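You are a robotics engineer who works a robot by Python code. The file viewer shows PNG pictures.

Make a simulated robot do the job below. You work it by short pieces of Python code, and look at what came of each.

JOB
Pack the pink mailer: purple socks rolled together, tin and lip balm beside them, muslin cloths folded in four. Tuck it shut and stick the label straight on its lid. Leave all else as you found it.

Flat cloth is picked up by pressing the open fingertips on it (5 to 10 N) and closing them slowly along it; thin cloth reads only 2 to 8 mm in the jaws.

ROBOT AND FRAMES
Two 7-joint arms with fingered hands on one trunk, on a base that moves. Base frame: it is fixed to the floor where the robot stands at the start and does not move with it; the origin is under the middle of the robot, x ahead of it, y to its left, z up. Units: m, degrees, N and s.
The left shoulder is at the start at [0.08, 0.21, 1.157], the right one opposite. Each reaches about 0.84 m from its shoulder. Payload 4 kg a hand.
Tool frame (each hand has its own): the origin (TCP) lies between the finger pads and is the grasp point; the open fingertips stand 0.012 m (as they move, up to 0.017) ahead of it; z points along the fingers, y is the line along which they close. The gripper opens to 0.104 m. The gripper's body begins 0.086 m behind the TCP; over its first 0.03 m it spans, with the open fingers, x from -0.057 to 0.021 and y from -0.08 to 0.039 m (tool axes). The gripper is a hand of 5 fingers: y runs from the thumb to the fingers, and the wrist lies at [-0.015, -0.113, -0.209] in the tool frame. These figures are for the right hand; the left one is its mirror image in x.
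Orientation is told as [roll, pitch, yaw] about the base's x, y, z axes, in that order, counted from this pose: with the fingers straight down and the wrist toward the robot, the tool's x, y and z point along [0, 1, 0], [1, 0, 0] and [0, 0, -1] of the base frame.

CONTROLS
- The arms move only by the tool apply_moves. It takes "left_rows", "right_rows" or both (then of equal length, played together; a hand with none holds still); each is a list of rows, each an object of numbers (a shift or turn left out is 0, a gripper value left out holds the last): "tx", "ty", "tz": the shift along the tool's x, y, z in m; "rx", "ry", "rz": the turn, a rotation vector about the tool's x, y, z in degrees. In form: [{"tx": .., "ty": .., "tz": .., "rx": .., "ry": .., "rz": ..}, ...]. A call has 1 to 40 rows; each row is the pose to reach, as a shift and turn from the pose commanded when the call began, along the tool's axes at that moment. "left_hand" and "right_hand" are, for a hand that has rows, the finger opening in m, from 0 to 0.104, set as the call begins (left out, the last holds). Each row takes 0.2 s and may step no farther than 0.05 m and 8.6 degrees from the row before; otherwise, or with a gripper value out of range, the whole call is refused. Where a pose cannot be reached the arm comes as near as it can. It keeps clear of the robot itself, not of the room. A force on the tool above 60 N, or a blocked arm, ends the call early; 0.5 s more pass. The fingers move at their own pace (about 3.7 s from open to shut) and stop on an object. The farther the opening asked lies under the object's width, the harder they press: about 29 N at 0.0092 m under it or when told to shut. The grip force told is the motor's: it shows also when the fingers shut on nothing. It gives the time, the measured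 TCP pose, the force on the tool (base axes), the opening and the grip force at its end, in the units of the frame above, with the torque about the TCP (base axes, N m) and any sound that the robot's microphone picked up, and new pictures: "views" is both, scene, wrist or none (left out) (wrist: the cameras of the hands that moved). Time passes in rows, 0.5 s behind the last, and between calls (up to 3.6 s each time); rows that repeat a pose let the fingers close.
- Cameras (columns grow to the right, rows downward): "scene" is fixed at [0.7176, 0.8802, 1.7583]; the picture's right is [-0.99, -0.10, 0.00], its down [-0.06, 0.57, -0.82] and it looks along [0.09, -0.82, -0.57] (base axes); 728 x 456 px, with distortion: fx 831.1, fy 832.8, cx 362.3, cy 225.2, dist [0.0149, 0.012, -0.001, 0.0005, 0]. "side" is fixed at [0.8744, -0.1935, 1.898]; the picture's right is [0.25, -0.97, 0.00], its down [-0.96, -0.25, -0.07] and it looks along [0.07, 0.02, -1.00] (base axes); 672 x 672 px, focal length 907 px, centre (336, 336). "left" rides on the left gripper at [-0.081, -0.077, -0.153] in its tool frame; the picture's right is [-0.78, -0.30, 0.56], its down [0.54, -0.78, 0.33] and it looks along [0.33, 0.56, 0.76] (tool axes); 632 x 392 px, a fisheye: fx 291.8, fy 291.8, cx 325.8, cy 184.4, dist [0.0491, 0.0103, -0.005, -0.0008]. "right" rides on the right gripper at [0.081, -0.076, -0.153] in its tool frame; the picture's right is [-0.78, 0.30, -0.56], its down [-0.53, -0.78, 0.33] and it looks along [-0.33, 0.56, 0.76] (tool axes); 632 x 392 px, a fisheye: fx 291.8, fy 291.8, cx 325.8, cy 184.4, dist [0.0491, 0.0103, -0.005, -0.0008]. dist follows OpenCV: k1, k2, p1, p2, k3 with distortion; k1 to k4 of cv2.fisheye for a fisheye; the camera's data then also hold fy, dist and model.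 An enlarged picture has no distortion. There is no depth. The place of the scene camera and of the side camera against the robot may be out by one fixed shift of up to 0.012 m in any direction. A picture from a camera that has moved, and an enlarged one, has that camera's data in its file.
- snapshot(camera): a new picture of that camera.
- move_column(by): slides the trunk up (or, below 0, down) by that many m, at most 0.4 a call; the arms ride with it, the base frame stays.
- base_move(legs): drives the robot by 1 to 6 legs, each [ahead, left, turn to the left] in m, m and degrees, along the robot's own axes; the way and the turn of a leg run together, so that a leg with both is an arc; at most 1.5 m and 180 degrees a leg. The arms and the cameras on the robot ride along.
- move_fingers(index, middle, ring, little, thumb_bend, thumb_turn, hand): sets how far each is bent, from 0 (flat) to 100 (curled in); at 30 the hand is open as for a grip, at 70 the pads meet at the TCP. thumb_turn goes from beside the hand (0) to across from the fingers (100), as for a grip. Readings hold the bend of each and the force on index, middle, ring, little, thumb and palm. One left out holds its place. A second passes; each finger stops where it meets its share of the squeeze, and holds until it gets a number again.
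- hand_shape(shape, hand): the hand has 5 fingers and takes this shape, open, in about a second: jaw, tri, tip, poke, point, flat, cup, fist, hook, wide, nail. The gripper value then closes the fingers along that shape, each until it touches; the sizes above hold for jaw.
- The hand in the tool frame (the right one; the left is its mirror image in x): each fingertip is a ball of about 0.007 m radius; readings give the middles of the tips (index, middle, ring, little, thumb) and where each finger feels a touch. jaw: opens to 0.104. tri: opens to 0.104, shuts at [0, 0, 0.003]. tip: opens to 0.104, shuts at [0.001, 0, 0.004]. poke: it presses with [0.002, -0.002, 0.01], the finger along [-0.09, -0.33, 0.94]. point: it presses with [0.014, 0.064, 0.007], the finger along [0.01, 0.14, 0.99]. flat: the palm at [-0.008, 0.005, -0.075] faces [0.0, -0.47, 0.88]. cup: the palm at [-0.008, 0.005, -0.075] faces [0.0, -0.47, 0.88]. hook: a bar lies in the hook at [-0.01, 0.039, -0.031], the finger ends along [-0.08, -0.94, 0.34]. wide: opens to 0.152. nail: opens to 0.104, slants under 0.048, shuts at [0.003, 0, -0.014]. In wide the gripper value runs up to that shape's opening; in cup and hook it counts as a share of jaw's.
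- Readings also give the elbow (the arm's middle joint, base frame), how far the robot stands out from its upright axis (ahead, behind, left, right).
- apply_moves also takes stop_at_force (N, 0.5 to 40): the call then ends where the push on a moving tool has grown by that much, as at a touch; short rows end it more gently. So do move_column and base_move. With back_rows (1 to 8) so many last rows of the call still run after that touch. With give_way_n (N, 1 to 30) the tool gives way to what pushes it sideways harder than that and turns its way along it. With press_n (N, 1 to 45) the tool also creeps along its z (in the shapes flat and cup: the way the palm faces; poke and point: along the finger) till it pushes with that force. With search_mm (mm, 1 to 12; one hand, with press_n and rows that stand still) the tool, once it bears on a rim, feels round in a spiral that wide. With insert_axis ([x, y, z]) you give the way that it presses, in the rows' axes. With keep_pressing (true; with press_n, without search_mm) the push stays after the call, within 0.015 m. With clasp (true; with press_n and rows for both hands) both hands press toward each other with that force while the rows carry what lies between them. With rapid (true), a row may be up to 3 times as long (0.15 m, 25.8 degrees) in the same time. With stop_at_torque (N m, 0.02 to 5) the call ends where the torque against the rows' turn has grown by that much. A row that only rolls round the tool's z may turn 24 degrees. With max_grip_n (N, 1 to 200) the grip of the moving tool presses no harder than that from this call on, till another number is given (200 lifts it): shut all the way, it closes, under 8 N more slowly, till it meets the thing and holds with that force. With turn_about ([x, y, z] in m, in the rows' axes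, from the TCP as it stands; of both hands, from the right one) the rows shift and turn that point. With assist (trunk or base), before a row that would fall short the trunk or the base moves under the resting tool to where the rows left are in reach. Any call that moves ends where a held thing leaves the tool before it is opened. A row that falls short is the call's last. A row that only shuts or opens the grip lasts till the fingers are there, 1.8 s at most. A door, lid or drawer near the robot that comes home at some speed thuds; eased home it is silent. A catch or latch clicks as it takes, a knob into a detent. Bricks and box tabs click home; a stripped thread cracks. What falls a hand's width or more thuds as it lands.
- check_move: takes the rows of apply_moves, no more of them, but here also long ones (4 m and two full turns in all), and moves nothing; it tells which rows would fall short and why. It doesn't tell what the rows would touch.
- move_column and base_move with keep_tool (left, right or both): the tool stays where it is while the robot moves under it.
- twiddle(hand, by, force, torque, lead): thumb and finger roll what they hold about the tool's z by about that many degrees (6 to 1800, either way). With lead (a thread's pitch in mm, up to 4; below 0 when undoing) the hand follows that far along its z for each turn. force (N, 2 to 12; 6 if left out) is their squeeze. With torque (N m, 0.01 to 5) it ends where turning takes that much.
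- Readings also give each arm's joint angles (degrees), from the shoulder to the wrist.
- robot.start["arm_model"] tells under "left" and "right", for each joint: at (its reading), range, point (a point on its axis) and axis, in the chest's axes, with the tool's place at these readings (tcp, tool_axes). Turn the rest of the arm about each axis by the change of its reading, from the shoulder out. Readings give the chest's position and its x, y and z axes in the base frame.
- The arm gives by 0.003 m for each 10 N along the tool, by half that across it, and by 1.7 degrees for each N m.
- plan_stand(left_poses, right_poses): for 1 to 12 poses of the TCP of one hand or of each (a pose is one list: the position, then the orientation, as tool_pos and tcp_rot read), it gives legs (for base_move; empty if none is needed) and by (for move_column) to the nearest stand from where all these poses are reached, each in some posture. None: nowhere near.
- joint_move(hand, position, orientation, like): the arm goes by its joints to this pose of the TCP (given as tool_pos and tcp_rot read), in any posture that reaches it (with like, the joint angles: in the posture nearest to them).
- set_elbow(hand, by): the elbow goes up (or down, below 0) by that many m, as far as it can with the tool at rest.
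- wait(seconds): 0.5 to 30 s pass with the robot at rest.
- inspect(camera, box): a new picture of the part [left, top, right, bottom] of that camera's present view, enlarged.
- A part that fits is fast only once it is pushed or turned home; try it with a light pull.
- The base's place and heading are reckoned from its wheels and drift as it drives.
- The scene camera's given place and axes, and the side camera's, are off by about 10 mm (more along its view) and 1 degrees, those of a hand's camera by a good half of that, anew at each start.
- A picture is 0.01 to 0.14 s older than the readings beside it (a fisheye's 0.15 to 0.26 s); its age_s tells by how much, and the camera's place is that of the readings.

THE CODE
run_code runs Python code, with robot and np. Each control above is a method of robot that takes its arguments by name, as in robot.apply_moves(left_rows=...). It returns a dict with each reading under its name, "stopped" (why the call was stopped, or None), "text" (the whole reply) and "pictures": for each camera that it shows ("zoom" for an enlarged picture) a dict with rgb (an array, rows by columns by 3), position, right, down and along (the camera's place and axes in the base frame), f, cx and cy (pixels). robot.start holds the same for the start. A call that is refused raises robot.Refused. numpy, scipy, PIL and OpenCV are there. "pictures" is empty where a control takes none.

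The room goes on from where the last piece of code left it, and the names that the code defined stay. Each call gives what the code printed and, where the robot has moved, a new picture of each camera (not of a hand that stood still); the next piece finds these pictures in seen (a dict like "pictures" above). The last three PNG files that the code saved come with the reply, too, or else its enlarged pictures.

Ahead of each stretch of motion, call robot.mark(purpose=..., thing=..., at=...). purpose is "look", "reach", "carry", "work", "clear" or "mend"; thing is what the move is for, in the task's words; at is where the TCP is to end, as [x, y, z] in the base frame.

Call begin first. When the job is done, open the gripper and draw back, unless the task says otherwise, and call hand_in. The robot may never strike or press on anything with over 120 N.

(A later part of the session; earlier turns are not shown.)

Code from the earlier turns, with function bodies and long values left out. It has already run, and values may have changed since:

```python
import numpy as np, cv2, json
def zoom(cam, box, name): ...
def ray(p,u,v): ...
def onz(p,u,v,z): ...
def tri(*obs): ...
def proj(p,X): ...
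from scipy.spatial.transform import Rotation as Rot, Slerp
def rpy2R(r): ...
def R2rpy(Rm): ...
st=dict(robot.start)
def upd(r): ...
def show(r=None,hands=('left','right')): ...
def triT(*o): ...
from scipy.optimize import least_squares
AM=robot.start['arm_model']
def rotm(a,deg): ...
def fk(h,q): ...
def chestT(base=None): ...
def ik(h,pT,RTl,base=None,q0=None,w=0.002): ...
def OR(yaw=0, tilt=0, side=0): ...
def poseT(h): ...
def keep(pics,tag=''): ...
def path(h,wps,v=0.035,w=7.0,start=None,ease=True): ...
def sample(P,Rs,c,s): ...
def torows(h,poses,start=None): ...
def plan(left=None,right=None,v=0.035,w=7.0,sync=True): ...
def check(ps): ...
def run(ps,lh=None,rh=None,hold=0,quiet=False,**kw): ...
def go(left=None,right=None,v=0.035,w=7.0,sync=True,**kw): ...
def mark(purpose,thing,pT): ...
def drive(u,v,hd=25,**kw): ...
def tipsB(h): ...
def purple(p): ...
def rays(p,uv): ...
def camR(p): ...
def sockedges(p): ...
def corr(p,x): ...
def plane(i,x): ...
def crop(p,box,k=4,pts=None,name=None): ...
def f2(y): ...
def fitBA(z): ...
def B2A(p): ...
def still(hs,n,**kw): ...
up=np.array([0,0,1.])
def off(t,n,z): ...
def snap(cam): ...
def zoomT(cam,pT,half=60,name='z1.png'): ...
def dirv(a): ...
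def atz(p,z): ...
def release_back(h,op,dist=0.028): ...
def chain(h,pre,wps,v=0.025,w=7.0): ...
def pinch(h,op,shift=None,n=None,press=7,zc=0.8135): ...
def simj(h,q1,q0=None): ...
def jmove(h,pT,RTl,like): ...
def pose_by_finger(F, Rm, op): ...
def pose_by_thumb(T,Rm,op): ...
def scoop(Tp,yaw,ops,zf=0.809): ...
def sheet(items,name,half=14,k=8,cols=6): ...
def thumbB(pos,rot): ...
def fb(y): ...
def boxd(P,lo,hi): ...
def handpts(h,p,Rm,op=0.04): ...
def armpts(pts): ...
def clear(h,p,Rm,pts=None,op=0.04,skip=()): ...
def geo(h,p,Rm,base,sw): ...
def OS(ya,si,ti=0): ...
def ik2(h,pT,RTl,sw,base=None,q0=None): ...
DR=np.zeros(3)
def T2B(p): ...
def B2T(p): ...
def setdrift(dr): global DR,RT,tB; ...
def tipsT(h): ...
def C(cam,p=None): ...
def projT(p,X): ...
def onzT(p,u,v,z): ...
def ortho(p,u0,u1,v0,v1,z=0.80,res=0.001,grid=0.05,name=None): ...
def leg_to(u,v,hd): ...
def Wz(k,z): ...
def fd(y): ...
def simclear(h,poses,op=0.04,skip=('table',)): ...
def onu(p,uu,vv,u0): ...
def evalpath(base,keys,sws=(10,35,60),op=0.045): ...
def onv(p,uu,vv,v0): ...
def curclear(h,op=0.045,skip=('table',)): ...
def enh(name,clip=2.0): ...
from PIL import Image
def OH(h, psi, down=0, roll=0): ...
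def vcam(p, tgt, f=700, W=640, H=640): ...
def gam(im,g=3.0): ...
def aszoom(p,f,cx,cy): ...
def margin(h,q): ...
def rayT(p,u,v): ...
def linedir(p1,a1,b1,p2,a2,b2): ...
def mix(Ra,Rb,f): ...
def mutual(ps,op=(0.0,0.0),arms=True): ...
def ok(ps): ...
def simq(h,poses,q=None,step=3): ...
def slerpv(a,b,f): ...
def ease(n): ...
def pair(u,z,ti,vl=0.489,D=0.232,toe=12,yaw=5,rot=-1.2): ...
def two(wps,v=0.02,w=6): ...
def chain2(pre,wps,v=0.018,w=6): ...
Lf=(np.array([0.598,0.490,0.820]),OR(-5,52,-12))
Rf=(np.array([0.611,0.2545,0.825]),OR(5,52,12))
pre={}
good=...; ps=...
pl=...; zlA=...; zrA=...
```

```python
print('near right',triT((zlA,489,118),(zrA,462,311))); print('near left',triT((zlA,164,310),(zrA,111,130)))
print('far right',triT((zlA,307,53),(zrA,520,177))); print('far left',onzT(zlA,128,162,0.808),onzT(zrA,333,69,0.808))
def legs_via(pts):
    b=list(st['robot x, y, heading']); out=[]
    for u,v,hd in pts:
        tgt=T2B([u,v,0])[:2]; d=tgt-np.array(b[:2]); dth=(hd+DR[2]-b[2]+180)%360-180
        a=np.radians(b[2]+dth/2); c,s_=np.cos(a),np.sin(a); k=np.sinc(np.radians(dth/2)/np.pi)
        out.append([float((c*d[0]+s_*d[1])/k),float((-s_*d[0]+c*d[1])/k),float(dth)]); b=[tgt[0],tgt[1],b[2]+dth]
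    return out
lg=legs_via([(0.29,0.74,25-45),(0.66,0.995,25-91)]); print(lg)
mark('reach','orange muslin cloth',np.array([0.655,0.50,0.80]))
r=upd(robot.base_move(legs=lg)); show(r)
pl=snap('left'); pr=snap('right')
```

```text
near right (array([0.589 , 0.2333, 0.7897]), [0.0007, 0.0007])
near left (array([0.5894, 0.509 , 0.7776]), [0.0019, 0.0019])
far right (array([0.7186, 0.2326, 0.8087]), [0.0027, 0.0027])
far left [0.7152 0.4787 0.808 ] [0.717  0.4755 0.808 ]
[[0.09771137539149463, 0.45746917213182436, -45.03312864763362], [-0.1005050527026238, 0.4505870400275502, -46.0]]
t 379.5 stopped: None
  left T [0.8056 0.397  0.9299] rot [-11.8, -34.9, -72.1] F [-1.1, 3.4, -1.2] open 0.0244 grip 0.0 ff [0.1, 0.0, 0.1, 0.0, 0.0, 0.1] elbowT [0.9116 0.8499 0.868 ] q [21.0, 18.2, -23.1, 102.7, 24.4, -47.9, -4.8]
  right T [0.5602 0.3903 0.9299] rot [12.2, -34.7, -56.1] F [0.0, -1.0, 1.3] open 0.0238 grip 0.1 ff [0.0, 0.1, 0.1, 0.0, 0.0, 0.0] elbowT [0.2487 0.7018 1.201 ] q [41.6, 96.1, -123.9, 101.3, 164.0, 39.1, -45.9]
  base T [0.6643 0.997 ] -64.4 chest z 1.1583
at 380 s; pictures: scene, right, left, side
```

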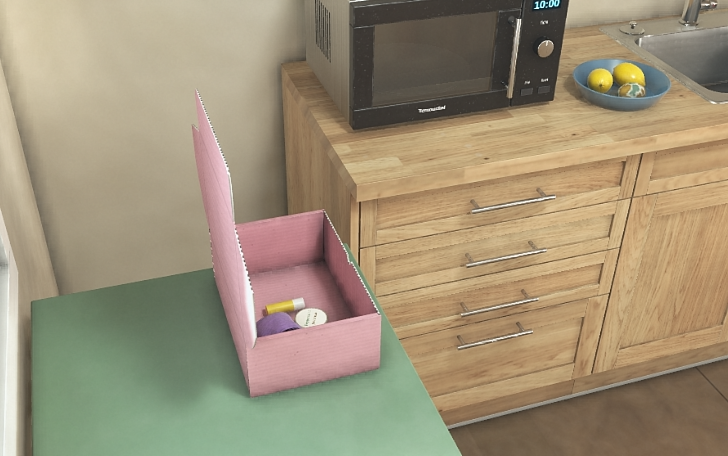

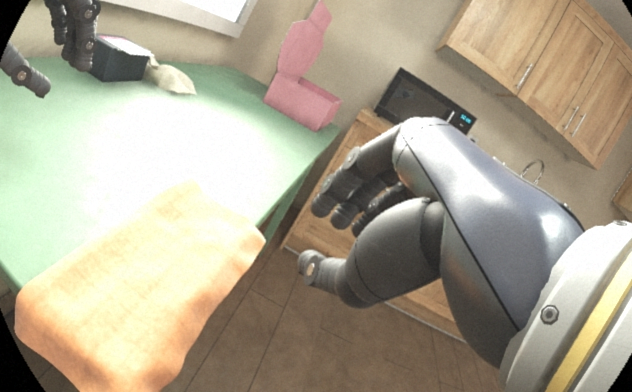

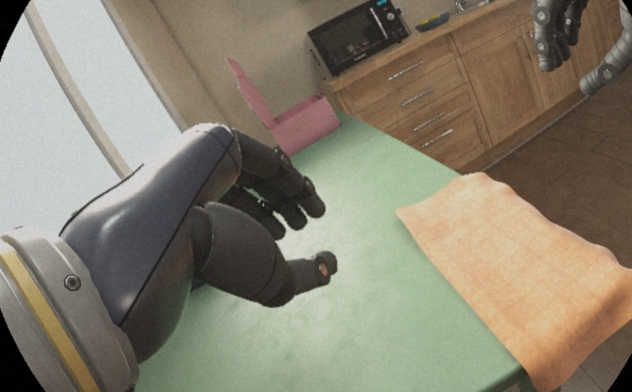

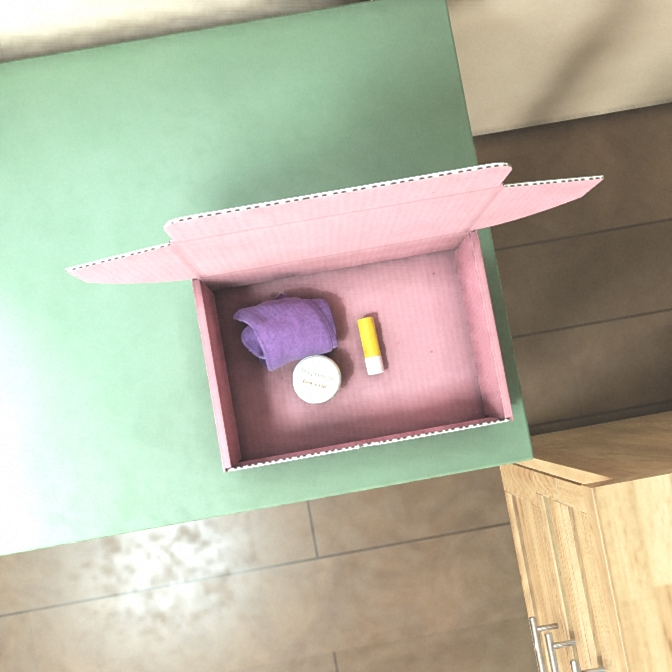

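```python
zlA=zoomT('left',np.array([0.655,0.40,0.8]),140,'z1.png')
zrA=zoomT('right',np.array([0.655,0.40,0.8]),140,'z2.png')
a=ortho(zlA,0.53,0.85,0.18,0.56,z=0.803,res=0.0006,grid=0.02); b=ortho(zrA,0.53,0.85,0.18,0.56,z=0.803,res=0.0006,grid=0.02)
Image.fromarray(np.hstack([a,b])).save('o.png')
```

```text
at 380 s; pictures: z1.png, z2.png, o.png
```

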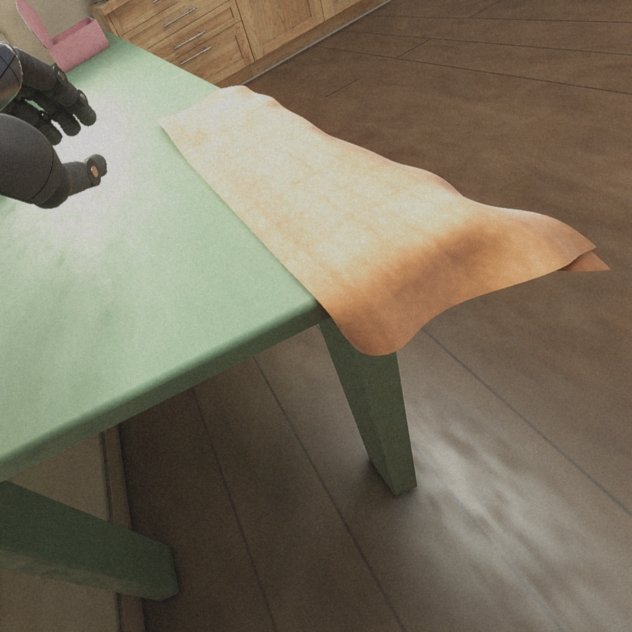

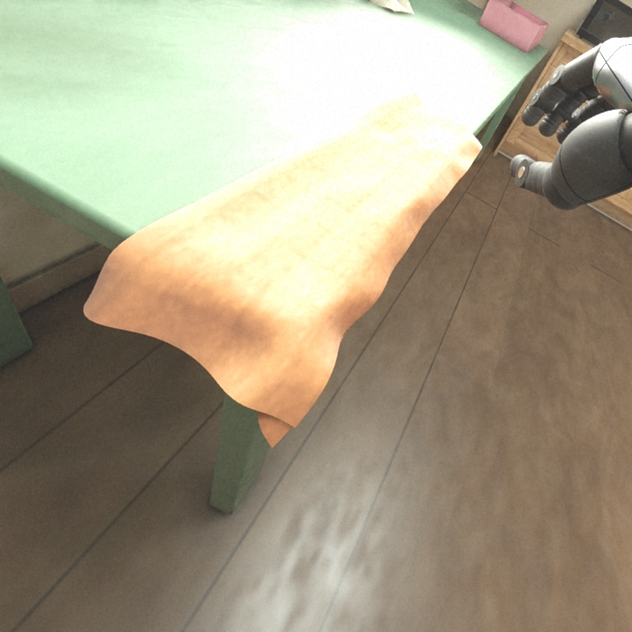

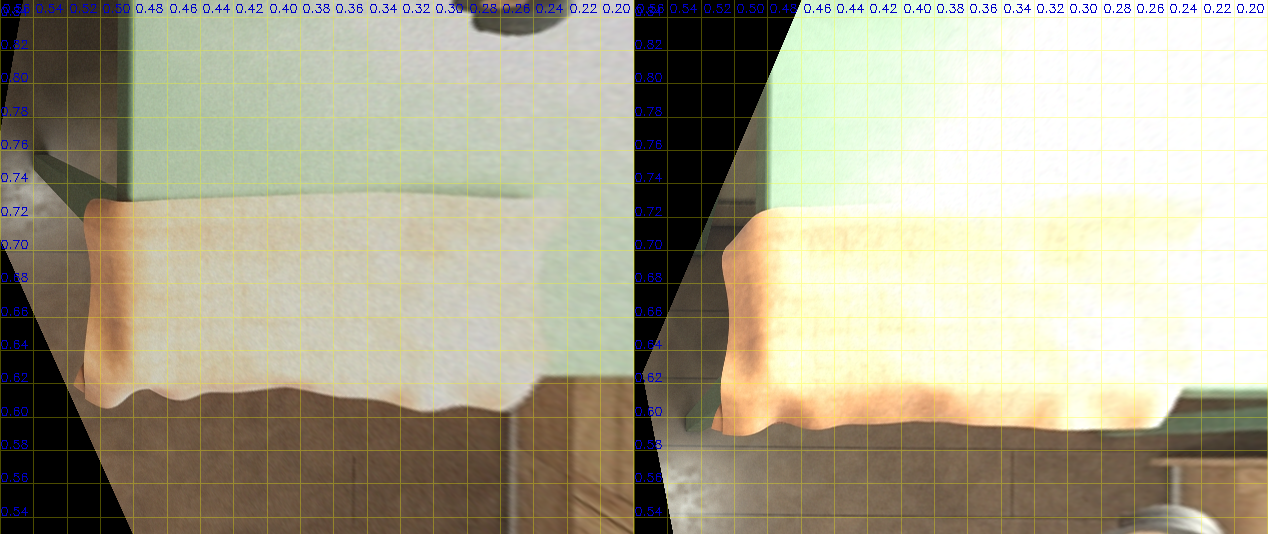

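```python
print('top corner',triT((zlA,596,248),(zrA,294,427))); print('low corner',triT((zlA,610,270),(zrA,272,448)))
print('fold corner',triT((zlA,368,354),(zrA,85,313)))
def onplane(p,px,n,d):
    o,r_=rayT(p,*px); return o+r_*(d-o@n)/(r_@n)
Lc=[(368,354),(395,350),(420,330),(450,308),(480,296),(510,287),(540,277),(570,263),(596,248)]
Rc=np.array([(85,313),(100,324),(130,332),(165,343),(195,358),(215,380),(235,402),(262,413),(294,427)],float)
for uu in (0.715,0.70,0.68,0.66,0.64,0.62,0.61):
    # where the two cameras' edge curves meet in the plane u=uu
    a=np.array([onplane(zlA,x,np.array([1.,0,0]),uu)[1:] for x in Lc]); b=np.array([onplane(zrA,x,np.array([1.,0,0]),uu)[1:] for x in Rc])
    t=np.linspace(0,8,161); A1=np.stack([np.interp(t,np.arange(9),a[:,k]) for k in(0,1)],1); B1=np.stack([np.interp(t,np.arange(9),b[:,k]) for k in(0,1)],1)
    D=np.linalg.norm(A1[:,None]-B1[None],axis=2); k=np.unravel_index(D.argmin(),D.shape); print(uu,A1[k[0]],B1[k[1]])
print('table left edge',onzT(zlA,310,303,0.8),onzT(zlA,5,450,0.8),onzT(zrA,128,232,0.8),onzT(zrA,5,158,0.8))
print('far end',triT((zlA,161,122),(zrA,420,96)),onzT(zlA,220,87,0.803),onzT(zrA,474,136,0.803))
```

```text
top corner (array([0.5917, 0.5024, 0.7764]), [0.0006, 0.0006])
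low corner (array([0.5954, 0.5088, 0.7692]), [0.0005, 0.0005])
fold corner (array([0.7197, 0.4982, 0.7643]), [0.0005, 0.0005])
0.715 [0.4995 0.7671] [0.4995 0.7667]
0.7 [0.504  0.7839] [0.5034 0.784 ]
0.68 [0.5067 0.8047] [0.5064 0.8048]
0.66 [0.4934 0.7537] [0.4933 0.7537]
0.64 [0.4989 0.7673] [0.4991 0.7671]
0.62 [0.5024 0.7724] [0.5024 0.7727]
0.61 [0.4989 0.7577] [0.4989 0.7583]
table left edge [0.733  0.4805 0.8   ] [0.9553 0.4758 0.8   ] [0.7293 0.4783 0.8   ] [0.8091 0.4762 0.8   ]
far end (array([0.7233, 0.205 , 0.7899]), [0.0051, 0.0051]) [0.6237 0.2318 0.803 ] [0.6127 0.2343 0.803 ]
at 380 s; pictures: none, as the robot has not moved
```

```python
def thumbpose(T,Rm,op): return np.array(T)-Rm@np.array([0,-op/2-0.008,0.003]),Rm
RL2=OR(-90,65,-35); RR2=OR(-90,65,35); op2=0.066
TL=[0.702,0.481,0.750]; TR=[0.612,0.487,0.750]
b=st['robot x, y, heading']; bT=B2T([b[0],b[1],0]); 
for cz in (1.158,1.08,1.02):
    base=(bT[0],bT[1],b[2]-25.17,cz)
    for h,T_,Rm in(('left',TL,RL2),('right',TR,RR2)):
        for dv in (0,0.06):
            p,_=thumbpose(np.array(T_)+[0,dv,0],Rm,op2)
            for sw in (0,15):
                s=ik2(h,p,Rm,sw,base,q0=[30,15,-30,90,110,-30,-100]); print(cz,h,dv,sw,s[0].round(0),round(s[1],4),s[2][3].round(2),s[2][5].round(2))
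```

```text
1.158 left 0 0 [  78.    3.  -92.   66.  160.  -43. -143.] 0.0 [0.9  0.94 0.86] [0.84 0.66 0.75]
1.158 left 0 15 [  77.    4.  -92.   66.  162.  -42. -144.] 0.0 [0.9  0.94 0.86] [0.84 0.66 0.75]
1.158 left 0.06 0 [ 105.   10. -124.   68.  162.  -48. -142.] 0.018 [0.93 0.95 0.86] [0.86 0.69 0.75]
1.158 left 0.06 15 [ 105.   10. -124.   68.  162.  -48. -142.] 0.0179 [0.93 0.95 0.86] [0.86 0.69 0.75]
1.158 right 0 0 [ 105.    5. -117.   68.  159.  -44. -141.] 0.0001 [0.43 0.94 0.86] [0.48 0.67 0.75]
1.158 right 0 15 [ 100.    6. -114.   68.  162.  -43. -143.] 0.0 [0.42 0.94 0.86] [0.48 0.67 0.75]
1.158 right 0.06 0 [ 105.   12. -122.   68.  162.  -51. -139.] 0.0213 [0.39 0.95 0.87] [0.45 0.69 0.74]
1.158 right 0.06 15 [ 105.   12. -122.   68.  162.  -51. -139.] 0.0212 [0.39 0.95 0.87] [0.45 0.69 0.74]
1.08 left 0 0 [ 105.    7. -121.   84.  158.  -28. -137.] 0.0001 [0.92 0.95 0.78] [0.84 0.66 0.75]
1.08 left 0 15 [ 100.    8. -118.   84.  162.  -28. -140.] 0.0 [0.92 0.95 0.78] [0.84 0.66 0.75]
1.08 left 0.06 0 [ 105.   18. -128.   91.  162.  -27. -134.] 0.0173 [0.97 0.96 0.8 ] [0.86 0.69 0.77]
1.08 left 0.06 15 [ 105.   18. -128.   91.  162.  -27. -134.] 0.0172 [0.97 0.96 0.8 ] [0.86 0.69 0.77]
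1.08 right 0 0 [ 105.   11. -121.   85.  162.  -29. -137.] 0.0017 [0.39 0.95 0.79] [0.48 0.66 0.75]
1.08 right 0 15 [ 105.   11. -121.   85.  162.  -29. -137.] 0.0016 [0.39 0.95 0.79] [0.48 0.66 0.75]
1.08 right 0.06 0 [ 105.   22. -126.   92.  162.  -29. -131.] 0.021 [0.34 0.96 0.81] [0.45 0.69 0.77]
1.08 right 0.06 15 [ 105.   22. -126.   92.  162.  -29. -131.] 0.021 [0.34 0.96 0.81] [0.45 0.69 0.77]
1.02 left 0 0 [ 105.    7. -120.   95.  142.  -19. -120.] 0.0001 [0.92 0.95 0.72] [0.84 0.66 0.75]
1.02 left 0 15 [  92.   11. -112.   95.  159.  -17. -133.] 0.0 [0.94 0.94 0.73] [0.84 0.66 0.75]
1.02 left 0.06 0 [ 105.   21. -129.  105.  162.  -14. -131.] 0.0123 [0.99 0.97 0.74] [0.85 0.7  0.77]
1.02 left 0.06 15 [ 105.   21. -129.  105.  162.  -14. -131.] 0.0123 [0.99 0.97 0.74] [0.85 0.7  0.77]
1.02 right 0 0 [ 105.   12. -121.   97.  153.  -19. -126.] 0.0001 [0.39 0.95 0.73] [0.48 0.67 0.75]
1.02 right 0 15 [ 105.   13. -121.   97.  154.  -19. -127.] 0.0 [0.39 0.95 0.73] [0.48 0.67 0.75]
1.02 right 0.06 0 [ 105.   25. -127.  106.  162.  -15. -127.] 0.016 [0.33 0.97 0.75] [0.46 0.7  0.78]
1.02 right 0.06 15 [ 105.   25. -127.  106.  162.  -15. -127.] 0.016 [0.33 0.97 0.75] [0.46 0.7  0.78]
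at 380 s; pictures: none, as the robot has not moved
```

```python
RL2=OR(-90,52,-33); RR2=OR(-90,52,33); op2=0.082
TL=np.array([0.702,0.482,0.747]); TR=np.array([0.612,0.488,0.748])
dz=0.125
preL=thumbpose(TL+[0.008,0.05,dz],RL2,op2); preR=thumbpose(TR+[-0.008,0.05,dz],RR2,op2)
print(preL[0],preR[0])
for h,(p,Rm) in(('left',thumbpose(TL,RL2,op2)),('right',thumbpose(TR,RR2,op2))):
    X,rr=handpts(h,p,Rm,op2); print(h,p,X[:5].round(3).tolist(),X[14].round(3))
ps=plan(left=[preL],v=0.03,w=7); print(ok(ps),simq('left',ps['left']))
def ik3(h,pT,RTl,E,q0,base=None):
    c,A=chestT(base); p=A.T@(np.array(pT)-c); Rg=A.T@RTl; E_=A.T@(np.array(E)-c)
    rg=np.array(AM[h]['range']); lo,hi=rg[:,0]+2,rg[:,1]-2
    def f(q):
        P,Rm,pts=fk(h,q); return np.r_[(P-p)*100,Rot.from_matrix(Rm@Rg.T).as_rotvec()*20,(pts[3]-E_)*2,(q-q0)*0.001]
    s_=least_squares(f,np.clip(q0,lo+.1,hi-.1),bounds=(lo,hi)); P,Rm,pts=fk(h,s_.x)
    return s_.x,np.linalg.norm(P-p),[c+A@x for x in pts]
s=ik3('right',*preR,[0.44,0.95,0.86],np.array([20,-8,-15,100,80,-25,-70.])); print(s[0].round(0),s[1],s[2][3]); simj('right',s[0])
```

```text
[0.7116 0.5038 0.9122] [0.6024 0.5098 0.9132]
left [0.7036 0.4538 0.7872] [[0.696, 0.424, 0.825], [0.711, 0.417, 0.819], [0.727, 0.412, 0.816], [0.747, 0.415, 0.818], [0.702, 0.481, 0.748]] [0.72  0.638 0.834]
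right [0.6104 0.4598 0.7882] [[0.618, 0.43, 0.826], [0.603, 0.423, 0.82], [0.587, 0.418, 0.817], [0.567, 0.421, 0.819], [0.612, 0.487, 0.749]] [0.594 0.644 0.835]
True [[21, 15, -24, 104, 25, -45, -6], [20, -4, -24, 109, 48, -27, -31], [16, -12, -22, 109, 77, -21, -60]]
[-10. -14.   4. 111.  83. -20. -61.] 2.5165882632498675e-05 [0.4433 1.0054 0.8724]
    [0.561 0.392 0.932] z axis [ 0.29 -0.52 -0.8 ] elbow [0.25 0.7  1.2 ]
    [0.757 0.461 1.026] z axis [ 0.73 -0.39 -0.56] elbow [0.28 0.68 1.1 ]
    [0.822 0.517 1.142] z axis [ 0.93 -0.29 -0.24] elbow [0.34 0.69 1.  ]
    [0.799 0.525 1.204] z axis [ 0.94 -0.33  0.01] elbow [0.39 0.74 0.93]
    [0.743 0.498 1.178] z axis [ 0.87 -0.49  0.05] elbow [0.43 0.82 0.88]
    [0.681 0.48  1.069] z axis [ 0.75 -0.65 -0.14] elbow [0.45 0.91 0.86]
    [0.602 0.51  0.913] z axis [ 0.54 -0.66 -0.52] elbow [0.44 1.01 0.87]
at 380 s; pictures: scene, side
```

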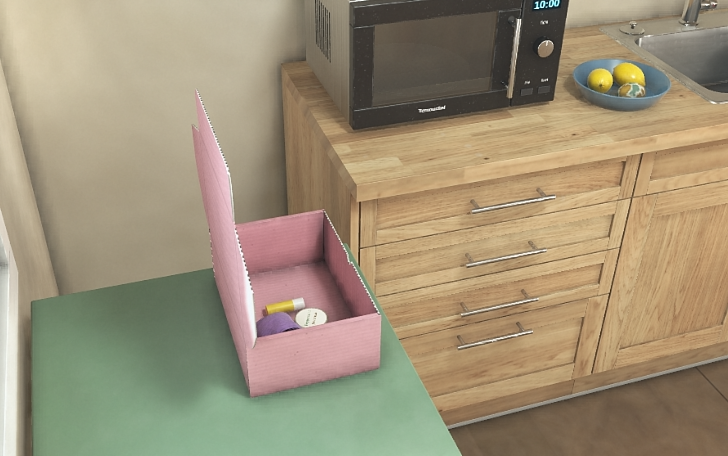

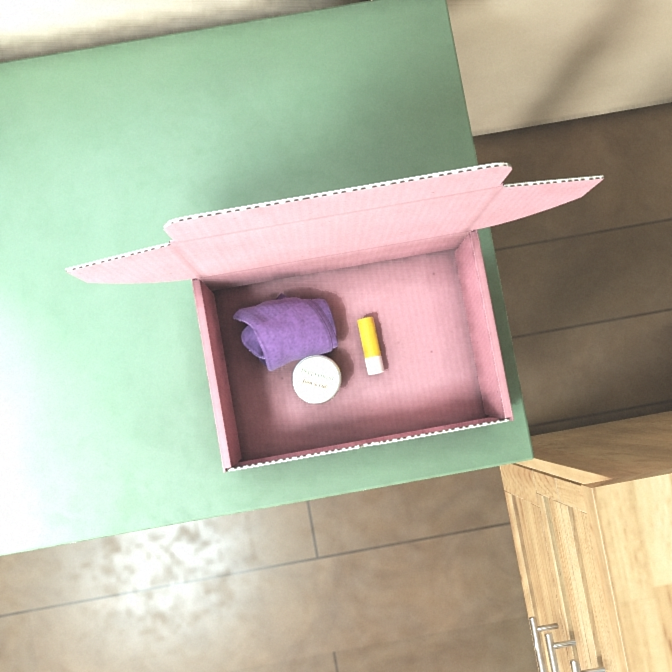

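```python
def swing(h,q1,q0=None):
    q0=np.array(st[h+'_joint angles'] if q0 is None else q0); c,A=chestT()
    P=np.array([c+A@fk(h,q0+(q1-q0)*f)[0] for f in np.linspace(0,1,11)]); a,b=P[0],P[-1]; d=(b-a)/np.linalg.norm(b-a)
    t=np.clip((P-a)@d,0,np.linalg.norm(b-a)); dev=np.linalg.norm(P-a-t[:,None]*d,axis=1)
    return round(float(dev.max()),3),P[dev.argmax()].round(2),round(float(P[:,2].min()),3)
def postures(h,p,Rm,sws=(0,15,30,45,60),base=None):
    out=[]
    for sw in sws:
        g_=geo(h,np.array(p),Rm,base,sw)
        if g_ is None: continue
        for q0 in ([70,30,-100,100,100,-25,-80],[70,30,-100,100,0,-40,20],[70,30,-100,100,0,30,0],[70,30,-100,100,100,30,-50],[0,-10,0,100,80,-20,-60]):
            s=ik3(h,p,Rm,g_[0][3],np.array(q0,float),base)
            if s[1]<0.001 and not any(np.abs(s[0]-o[0]).max()<6 for o in out): out.append(s)
    return out
for P_,Rm in [preR,(np.array([0.58,0.45,0.92]),RR2),(np.array([0.58,0.45,0.92]),OR(-85,45,40))]:
    print(P_)
    for s in postures('right',P_,Rm): print('  ',s[0].round(0),s[2][3].round(2),swing('right',s[0]))
```

```text
[0.6024 0.5098 0.9132]
   [ 105.   27. -131.  111.   92.    5.  -52.] [0.32 0.97 0.9 ] (0.096, array([0.54, 0.49, 0.83]), 0.83)
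   [ 105.   27. -131.  111.  -87.   -5.  127.] [0.32 0.97 0.9 ] (0.105, array([0.64, 0.59, 0.86]), 0.856)
   [ -5. -14.   0. 111.  83. -21. -61.] [0.45 1.01 0.87] (0.341, array([0.79, 0.52, 1.19]), 0.913)
   [-45. -17.  31. 111.  87. -10. -57.] [0.39 1.   0.88] (0.414, array([0.85, 0.56, 1.24]), 0.913)
   [-72. -25.  48. 111.  90.   2. -52.] [0.33 0.97 0.89] (0.444, array([0.87, 0.58, 1.26]), 0.913)
   [  91.   36. -127.  111.   96.   16.  -48.] [0.27 0.93 0.92] (0.071, array([0.56, 0.49, 0.85]), 0.853)
   [  91.   36. -127.  111.  -84.  -16.  132.] [0.27 0.93 0.92] (0.111, array([0.64, 0.59, 0.85]), 0.836)
   [-88. -35.  53. 111.  95.  15. -48.] [0.28 0.94 0.92] (0.443, array([0.89, 0.6 , 1.23]), 0.903)
   [  80.   45. -127.  111.  100.   28.  -44.] [0.24 0.89 0.96] (0.055, array([0.57, 0.47, 0.87]), 0.869)
   [  80.   46. -127.  111.  -80.  -28.  136.] [0.24 0.89 0.96] (0.125, array([0.64, 0.59, 0.82]), 0.812)
   [-99. -45.  53. 111. 100.  27. -44.] [0.24 0.89 0.95] (0.435, array([0.91, 0.61, 1.2 ]), 0.862)
[0.58 0.45 0.92]
   [ 105.    6. -108.  102.   80.  -22.  -52.] [0.43 0.94 0.86] (0.067, array([0.59, 0.48, 0.86]), 0.862)
   [  83.   28. -105.  102.  128.    1.  -81.] [0.31 0.91 0.9 ] (0.048, array([0.58, 0.45, 0.87]), 0.872)
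   [  0.  -2.   1. 102.  77. -27. -54.] [0.46 0.94 0.86] (0.348, array([0.78, 0.49, 1.2 ]), 0.92)
   [  94.   12. -102.  102.   82.  -16.  -48.] [0.39 0.94 0.87] (0.043, array([0.6 , 0.47, 0.89]), 0.884)
   [  83.   27. -105.  102.   24.   -1.   22.] [0.32 0.92 0.89] (0.049, array([0.62, 0.47, 0.93]), 0.92)
   [  83.   27. -105.  102.   37.   -1.    8.] [0.32 0.92 0.89] (0.041, array([0.62, 0.47, 0.93]), 0.92)
   [-21.  -2.  22. 102.  78. -27. -54.] [0.45 0.94 0.86] (0.407, array([0.8 , 0.51, 1.26]), 0.92)
   [  86.   23. -103.  102.   82.   -5.  -40.] [0.34 0.92 0.88] (0.03, array([0.6 , 0.46, 0.9 ]), 0.896)
   [  83.   27. -105.  102.   16.   -1.   30.] [0.32 0.92 0.89] (0.054, array([0.62, 0.48, 0.93]), 0.92)
   [  82.   28. -105.  102.  114.    1.  -67.] [0.31 0.91 0.9 ] (0.039, array([0.59, 0.45, 0.88]), 0.882)
   [-94. -22.  77. 102.  82.  -5. -40.] [0.34 0.92 0.88] (0.502, array([0.87, 0.58, 1.31]), 0.92)
   [  79.   34. -107.  102.   97.    7.  -46.] [0.29 0.9  0.91] (0.026, array([0.58, 0.44, 0.9 ]), 0.896)
   [  83.   27. -105.  102.    9.   -1.   37.] [0.31 0.92 0.89] (0.059, array([0.63, 0.48, 0.94]), 0.92)
   [-97. -26.  76. 102.  67.  -1. -22.] [0.32 0.92 0.89] (0.498, array([0.87, 0.58, 1.3 ]), 0.913)
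   [  73.   45. -112.  102.   99.   18.  -38.] [0.25 0.87 0.95] (0.021, array([0.58, 0.43, 0.9 ]), 0.902)
   [  83.   27. -105.  102.    3.   -1.   44.] [0.31 0.92 0.89] (0.063, array([0.63, 0.48, 0.94]), 0.92)
   [-97. -27.  75. 102.  60.  -1. -15.] [0.32 0.92 0.89] (0.499, array([0.87, 0.58, 1.3 ]), 0.913)
[0.58 0.45 0.92]
   [ 49.   7. -45.  98.  79. -41. -42.] [0.43 0.91 0.86] (0.187, array([0.71, 0.45, 1.05]), 0.92)
   [  49.    7.  -45.   98. -101.   41.  138.] [0.43 0.91 0.86] (0.303, array([0.69, 0.54, 1.19]), 0.92)
   [  7.   5.   1.  98.  76. -45. -44.] [0.46 0.91 0.86] (0.341, array([0.77, 0.49, 1.2 ]), 0.92)
   [ 71.  14. -73.  98.  84. -33. -40.] [0.39 0.91 0.87] (0.09, array([0.66, 0.45, 0.97]), 0.92)
   [ 72.  14. -75.  98. -95.  33. 140.] [0.39 0.91 0.87] (0.206, array([0.67, 0.52, 1.09]), 0.92)
   [ 64.  10. -63.  98.  81. -37. -41.] [0.41 0.91 0.86] (0.124, array([0.68, 0.45, 1.  ]), 0.92)
   [ 77.  24. -88.  98.  93. -22. -40.] [0.33 0.91 0.89] (0.047, array([0.63, 0.45, 0.93]), 0.919)
   [ 77.  26. -89.  98. -86.  21. 140.] [0.33 0.9  0.89] (0.153, array([0.66, 0.51, 1.03]), 0.92)
   [  73.   46. -104.   98.    6.    5.   66.] [0.24 0.87 0.95] (0.065, array([0.63, 0.46, 0.96]), 0.92)
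   [ 76.  36. -97.  98. 110. -11. -48.] [0.28 0.89 0.92] (0.027, array([0.6 , 0.43, 0.91]), 0.909)
   [  74.   44. -102.   98.  -24.    5.   93.] [0.25 0.87 0.94] (0.084, array([0.64, 0.47, 0.97]), 0.92)
   [  74.   44. -103.   98.  -14.    5.   84.] [0.25 0.87 0.95] (0.078, array([0.64, 0.47, 0.97]), 0.92)
   [  72.   48. -105.   98.   30.    5.   43.] [0.24 0.86 0.96] (0.05, array([0.62, 0.45, 0.95]), 0.92)
   [  74.   43. -102.   98.  148.   -6.  -79.] [0.25 0.88 0.94] (0.037, array([0.58, 0.43, 0.89]), 0.885)
   [  73.   47. -105.   98.   20.    5.   52.] [0.24 0.86 0.96] (0.056, array([0.62, 0.45, 0.96]), 0.92)
   [  71.   51. -107.   98.   54.    8.   22.] [0.23 0.85 0.97] (0.035, array([0.6 , 0.44, 0.94]), 0.92)
   [  74.   42. -101.   98.  138.   -6.  -70.] [0.26 0.88 0.94] (0.032, array([0.58, 0.43, 0.89]), 0.892)
at 380 s; pictures: none, as the robot has not moved
```

```python
P_=np.array([0.595,0.435,0.92]); Rm=OR(-90,48,35)
cands=[s for s in postures('right',P_,Rm,sws=(0,8,15,22)) if s[0][5]<-15 and s[0][1]>0 and s[0][4]>0]
for s in cands: print('  ',s[0].round(0),s[2][3].round(2),swing('right',s[0]))
s=min([s for s in cands if swing('right',s[0])[0]<0.10],key=lambda s:s[0][0]); print('take',s[0].round(0))
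r=jmove('right',P_,Rm,s[0])
ps=plan(left=[preL],right=[preR],v=0.03,w=7); print(ok(ps),min(mutual(ps,(0.082,0.082))))
```

```text
[ 53.   5. -57. 100.  67. -25. -37.] [0.44 0.92 0.86] (0.154, array([0.71, 0.45, 1.03]), 0.92)
   [  0.   3.  -1. 100.  67. -29. -41.] [0.46 0.92 0.86] (0.347, array([0.79, 0.49, 1.2 ]), 0.92)
   [ 66.   8. -73. 100.  67. -22. -34.] [0.42 0.92 0.86] (0.101, array([0.67, 0.45, 0.98]), 0.92)
   [ 17.   3. -18. 100.  67. -28. -40.] [0.45 0.92 0.86] (0.289, array([0.77, 0.47, 1.15]), 0.92)
   [ 72.  13. -83. 100.  65. -17. -28.] [0.39 0.91 0.87] (0.073, array([0.65, 0.45, 0.96]), 0.92)
take [ 72.  13. -83. 100.  65. -17. -28.]
t 381.2 stopped: None
  right T [0.5946 0.4352 0.9198] rot [35.0, -47.9, -65.0] F [-0.6, -3.0, 0.9] open 0.0238 grip 0.1 ff [0.0, 0.0, 0.0, 0.0, 0.0, 0.1] elbowT [0.2164 0.7766 1.043 ] q [56.8, 65.5, -119.0, 100.7, 115.7, 36.1, -29.3]
  base T [0.6644 0.997 ] -64.4 chest z 1.1587
True (0.079, 0, 0)
at 381 s; pictures: scene, right, side
```

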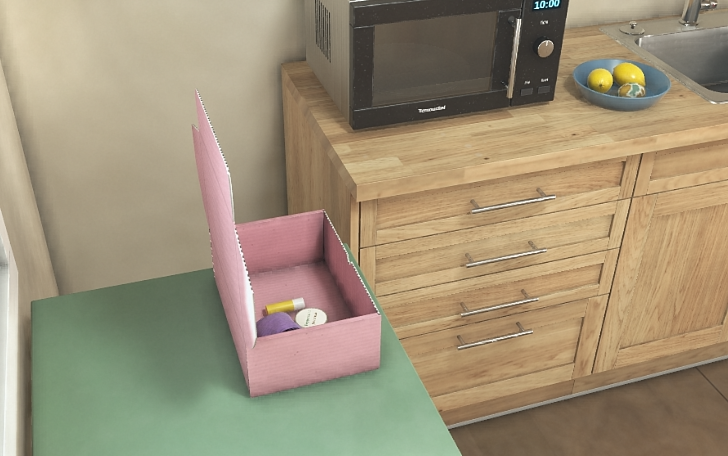

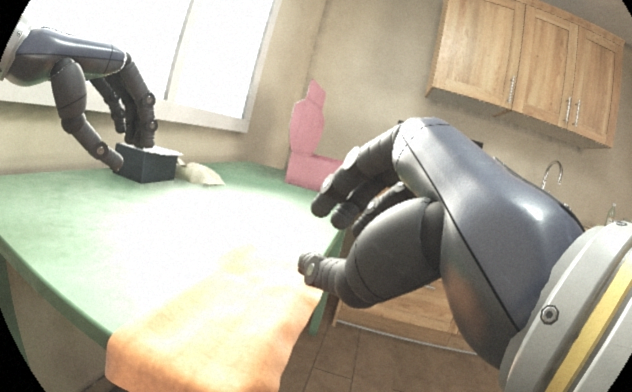

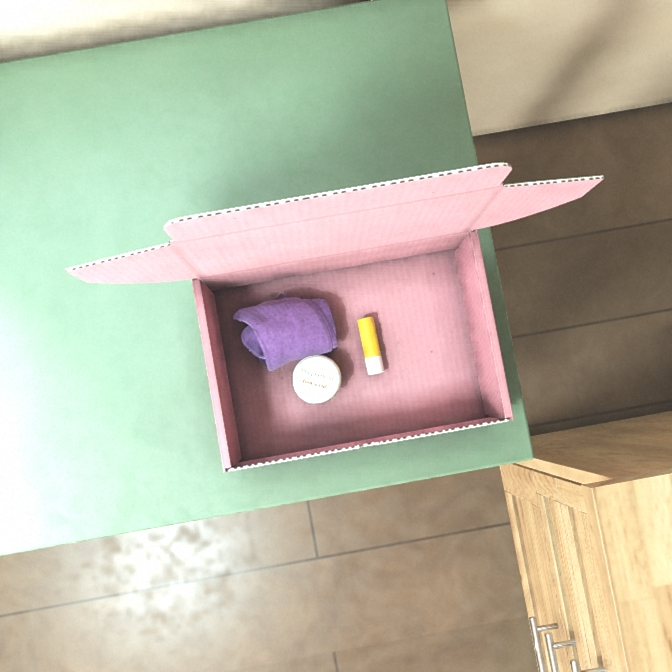

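```python
back=0.075
pL_=(preL[0]-[0,back,0],RL2); pR_=(preR[0]-[0,back,0],OR(-90,53,33))
ps=plan(left=[pL_],right=[pR_],v=0.03,w=7)
for s in postures('right',*pR_,sws=(0,10,20,30,40,50)):
    if s[0][1]>0 and s[0][4]>0: print('  ',s[0].round(0),s[2][3].round(2))
if ok(ps):
    r=run(ps,lh=op2,rh=op2)
    r=upd(robot.set_elbow(hand='right',by=-0.2)); show(r,['right']); print([l for l in r['text'].split('\n') if 'elbow' in l])
```

```text
[ 65.   3. -70.  98.  82. -20. -58.] [0.44 0.93 0.86]
   [ 74.  22. -97.  98.   4.   0.  37.] [0.34 0.9  0.88]
   [ 74.  22. -97.  98.  14.   0.  28.] [0.34 0.9  0.88]
   [ -1.   1.  -2.  98.  81. -22. -59.] [0.46 0.93 0.86]
   [ 76.   8. -86.  98.  85. -14. -56.] [0.41 0.92 0.86]
   [  7.   1. -10.  98.  81. -22. -59.] [0.46 0.93 0.86]
   [ 76.  15. -93.  98.  89.  -7. -54.] [0.37 0.91 0.87]
   [ 74.  23. -98.  98.  74.   1. -32.] [0.34 0.9  0.88]
   [ 16.   1. -20.  98.  81. -22. -59.] [0.45 0.93 0.86]
   [ 75.  22. -97.  98. 112.  -1. -71.] [0.34 0.9  0.88]
   [ 74.  23. -97.  98.  21.   0.  21.] [0.34 0.9  0.88]
   [ 74.  24. -98.  98.  82.   2. -39.] [0.33 0.9  0.89]
   [ 75.  21. -96.  98. 100.  -2. -60.] [0.35 0.9  0.88]
   [ 74.  22. -97.  98. 119.  -0. -78.] [0.34 0.9  0.88]
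   [  71.   30. -102.   98.   91.    8.  -43.] [0.3  0.88 0.9 ]
   [ 74.  23. -97.  98.  28.   0.  14.] [0.34 0.9  0.88]
   [  68.   38. -106.   98.   96.   15.  -40.] [0.28 0.86 0.92]
t 382.6 stopped: None
  left T [0.7117 0.4285 0.9114] rot [-33.0, -51.9, -64.5] F [0.0, 3.8, -2.2] open 0.0813 grip 0.1 ff [0.0, 0.0, 0.0, 0.1, 0.1, 0.0] elbowT [0.8866 0.9213 0.858 ] q [21.7, 3.3, -31.4, 96.4, 73.4, -16.9, -50.2]
  right T [0.6026 0.4347 0.913 ] rot [32.9, -53.1, -64.5] F [-1.9, -1.6, 1.2] open 0.0815 grip 0.0 ff [0.1, 0.0, 0.0, 0.0, 0.0, 0.0] elbowT [0.2277 0.7746 1.023 ] q [55.4, 61.3, -120.0, 98.0, 108.4, 40.7, -29.8]
  base T [0.6644 0.997 ] -64.4 chest z 1.1586
    ["left joints allow a turn about the tool's z of: [330.0, 0.0]", "right joints allow a turn about the tool's z of: [80.0, -120.0]"]
t 384.1 stopped: None
  right T [0.6023 0.4345 0.9138] rot [32.7, -53.0, -64.5] F [0.1, -2.5, 2.0] open 0.0816 grip 0.1 ff [0.0, 0.0, 0.0, 0.1, 0.0, 0.0] elbowT [0.3271 0.897  0.888 ] q [73.9, 24.9, -99.1, 98.1, 90.9, 2.4, -47.4]
  base T [0.6644 0.997 ] -64.4 chest z 1.1588
['left_elbow: [0.407, 1.202, 0.858]', 'right_elbow: [-0.089, 0.942, 0.888]']
at 384 s; pictures: scene, right, left, side
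```

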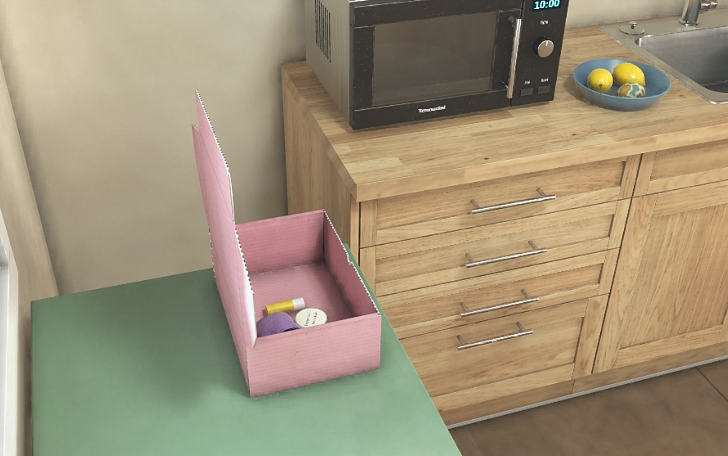

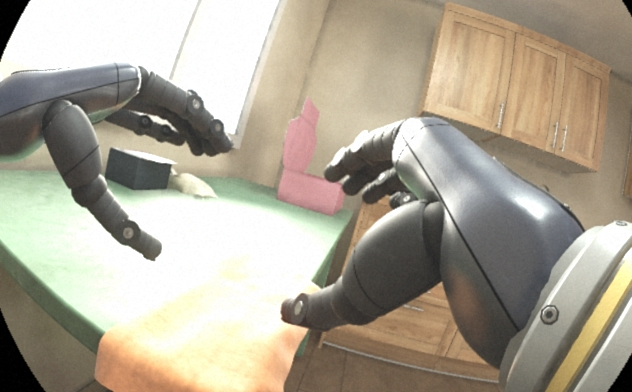

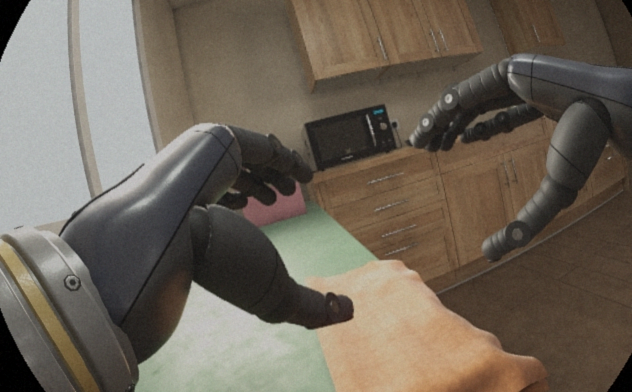

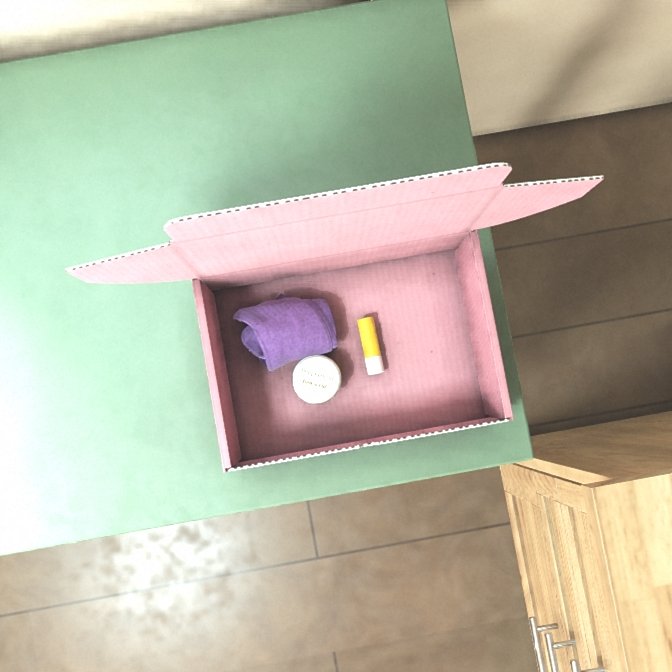

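```python
r=upd(robot.set_elbow(hand='right',by=-0.025)); show(r,['right'])
```

```text
t 384.6 stopped: None
  right T [0.6022 0.4344 0.913 ] rot [32.8, -52.9, -64.6] F [-0.4, -2.7, 1.6] open 0.0816 grip 0.1 ff [0.0, 0.0, 0.0, 0.0, 0.0, 0.0] elbowT [0.3271 0.897  0.888 ] q [73.8, 25.0, -99.1, 98.0, 90.6, 2.5, -47.0]
  base T [0.6644 0.997 ] -64.4 chest z 1.1587
at 385 s; pictures: scene, side
```

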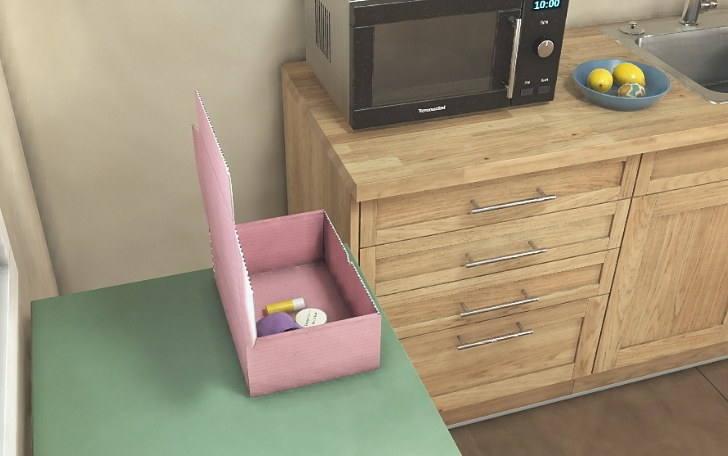

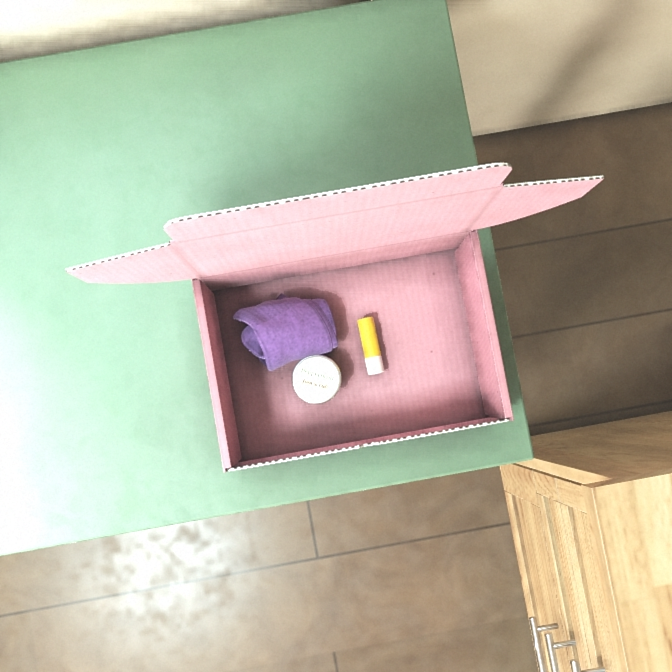

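```python
RR2=OR(-90,52,46)
preR=thumbpose(TR+[-0.012,0.05,dz],RR2,op2)
p0,R0_=poseT('right'); p1=preR[0]-[0,back,0]; print(p1)
ps={'right':[(p0+(p1-p0)*f,mix(R0_,RR2,f)) for f in (0.6,1.0)]}
if ok(ps):
    r=run(ps)
```

```text
[0.5978 0.4345 0.9129]
t 385.6 stopped: None
  right T [0.5974 0.435  0.9126] rot [45.9, -52.4, -64.6] F [-1.9, 0.3, 0.1] open 0.0816 grip 0.2 ff [0.0, 0.0, 0.0, 0.0, 0.0, 0.0] elbowT [0.2277 0.81   0.993 ] q [61.7, 55.3, -114.0, 90.5, 69.0, 28.2, 10.6]
  base T [0.6644 0.997 ] -64.4 chest z 1.1574
    ["right joints allow a turn about the tool's z of: [10.0, -160.0]"]
at 386 s; pictures: scene, right, side
```

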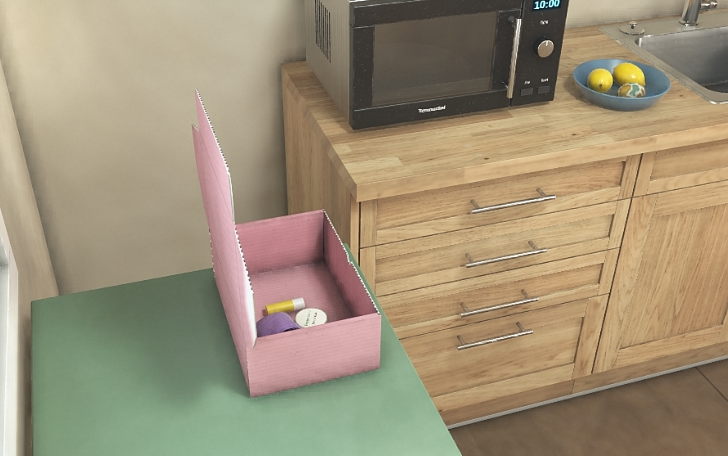

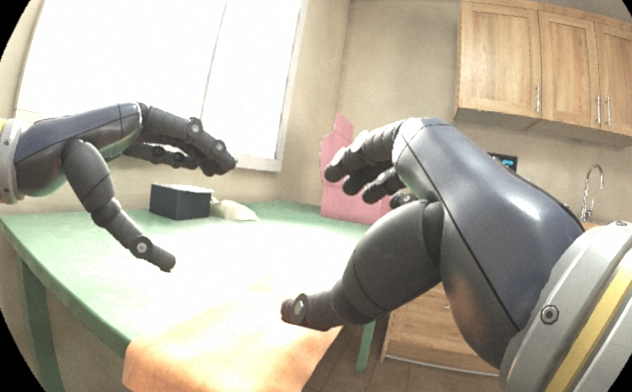

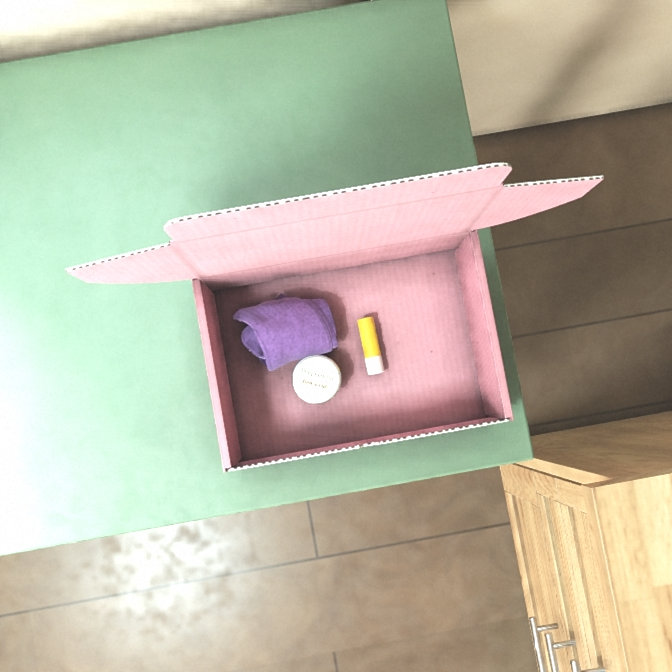

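```python
P_=np.array([0.585,0.44,0.955]); Rm=OR(-90,22,30)
cands=[s for s in postures('right',P_,Rm,sws=(0,8,15,22,30)) if s[0][5]<-15 and s[0][1]>0 and s[0][4]>-20]
for s in cands: print('  ',s[0].round(0),s[2][3].round(2),swing('right',s[0]))
s=min([s for s in cands if swing('right',s[0])[0]<0.09],key=lambda s:s[0][1]); print('take',s[0].round(0))
mark('mend','orange muslin cloth',P_)
r=jmove('right',P_,Rm,s[0])
```

```text
[  9.  21. -12. 109.  25. -66.  14.] [0.44 0.83 0.87] (0.149, array([0.7 , 0.42, 1.05]), 0.914)
   [ -2.  20.   0. 109.  24. -67.  10.] [0.46 0.83 0.87] (0.172, array([0.71, 0.42, 1.07]), 0.914)
   [ 22.  22. -28. 109.  27. -64.  19.] [0.41 0.83 0.87] (0.12, array([0.69, 0.43, 1.01]), 0.914)
   [ 14.  21. -18. 109.  26. -65.  16.] [0.43 0.83 0.87] (0.138, array([0.7 , 0.43, 1.03]), 0.914)
   [ 32.  25. -41. 109.  28. -62.  24.] [0.39 0.83 0.88] (0.101, array([0.68, 0.43, 0.99]), 0.914)
   [ 40.  29. -51. 109.  29. -59.  29.] [0.36 0.82 0.89] (0.087, array([0.67, 0.44, 0.97]), 0.914)
   [ 46.  33. -61. 109.  30. -56.  35.] [0.33 0.82 0.9 ] (0.074, array([0.66, 0.44, 0.96]), 0.914)
take [ 40.  29. -51. 109.  29. -59.  29.]
t 388.1 stopped: None
  right T [0.5842 0.4405 0.9551] rot [30.1, -22.0, -64.6] F [-0.7, -0.5, -0.2] open 0.0816 grip 0.1 ff [0.1, 0.0, 0.1, 0.0, 0.0, 0.0] elbowT [0.2934 0.8111 0.929 ] q [52.4, 41.2, -72.1, 109.4, 30.6, -51.9, 44.2]
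  base T [0.6644 0.997 ] -64.4 chest z 1.1589
at 388 s; pictures: scene, right, side
```

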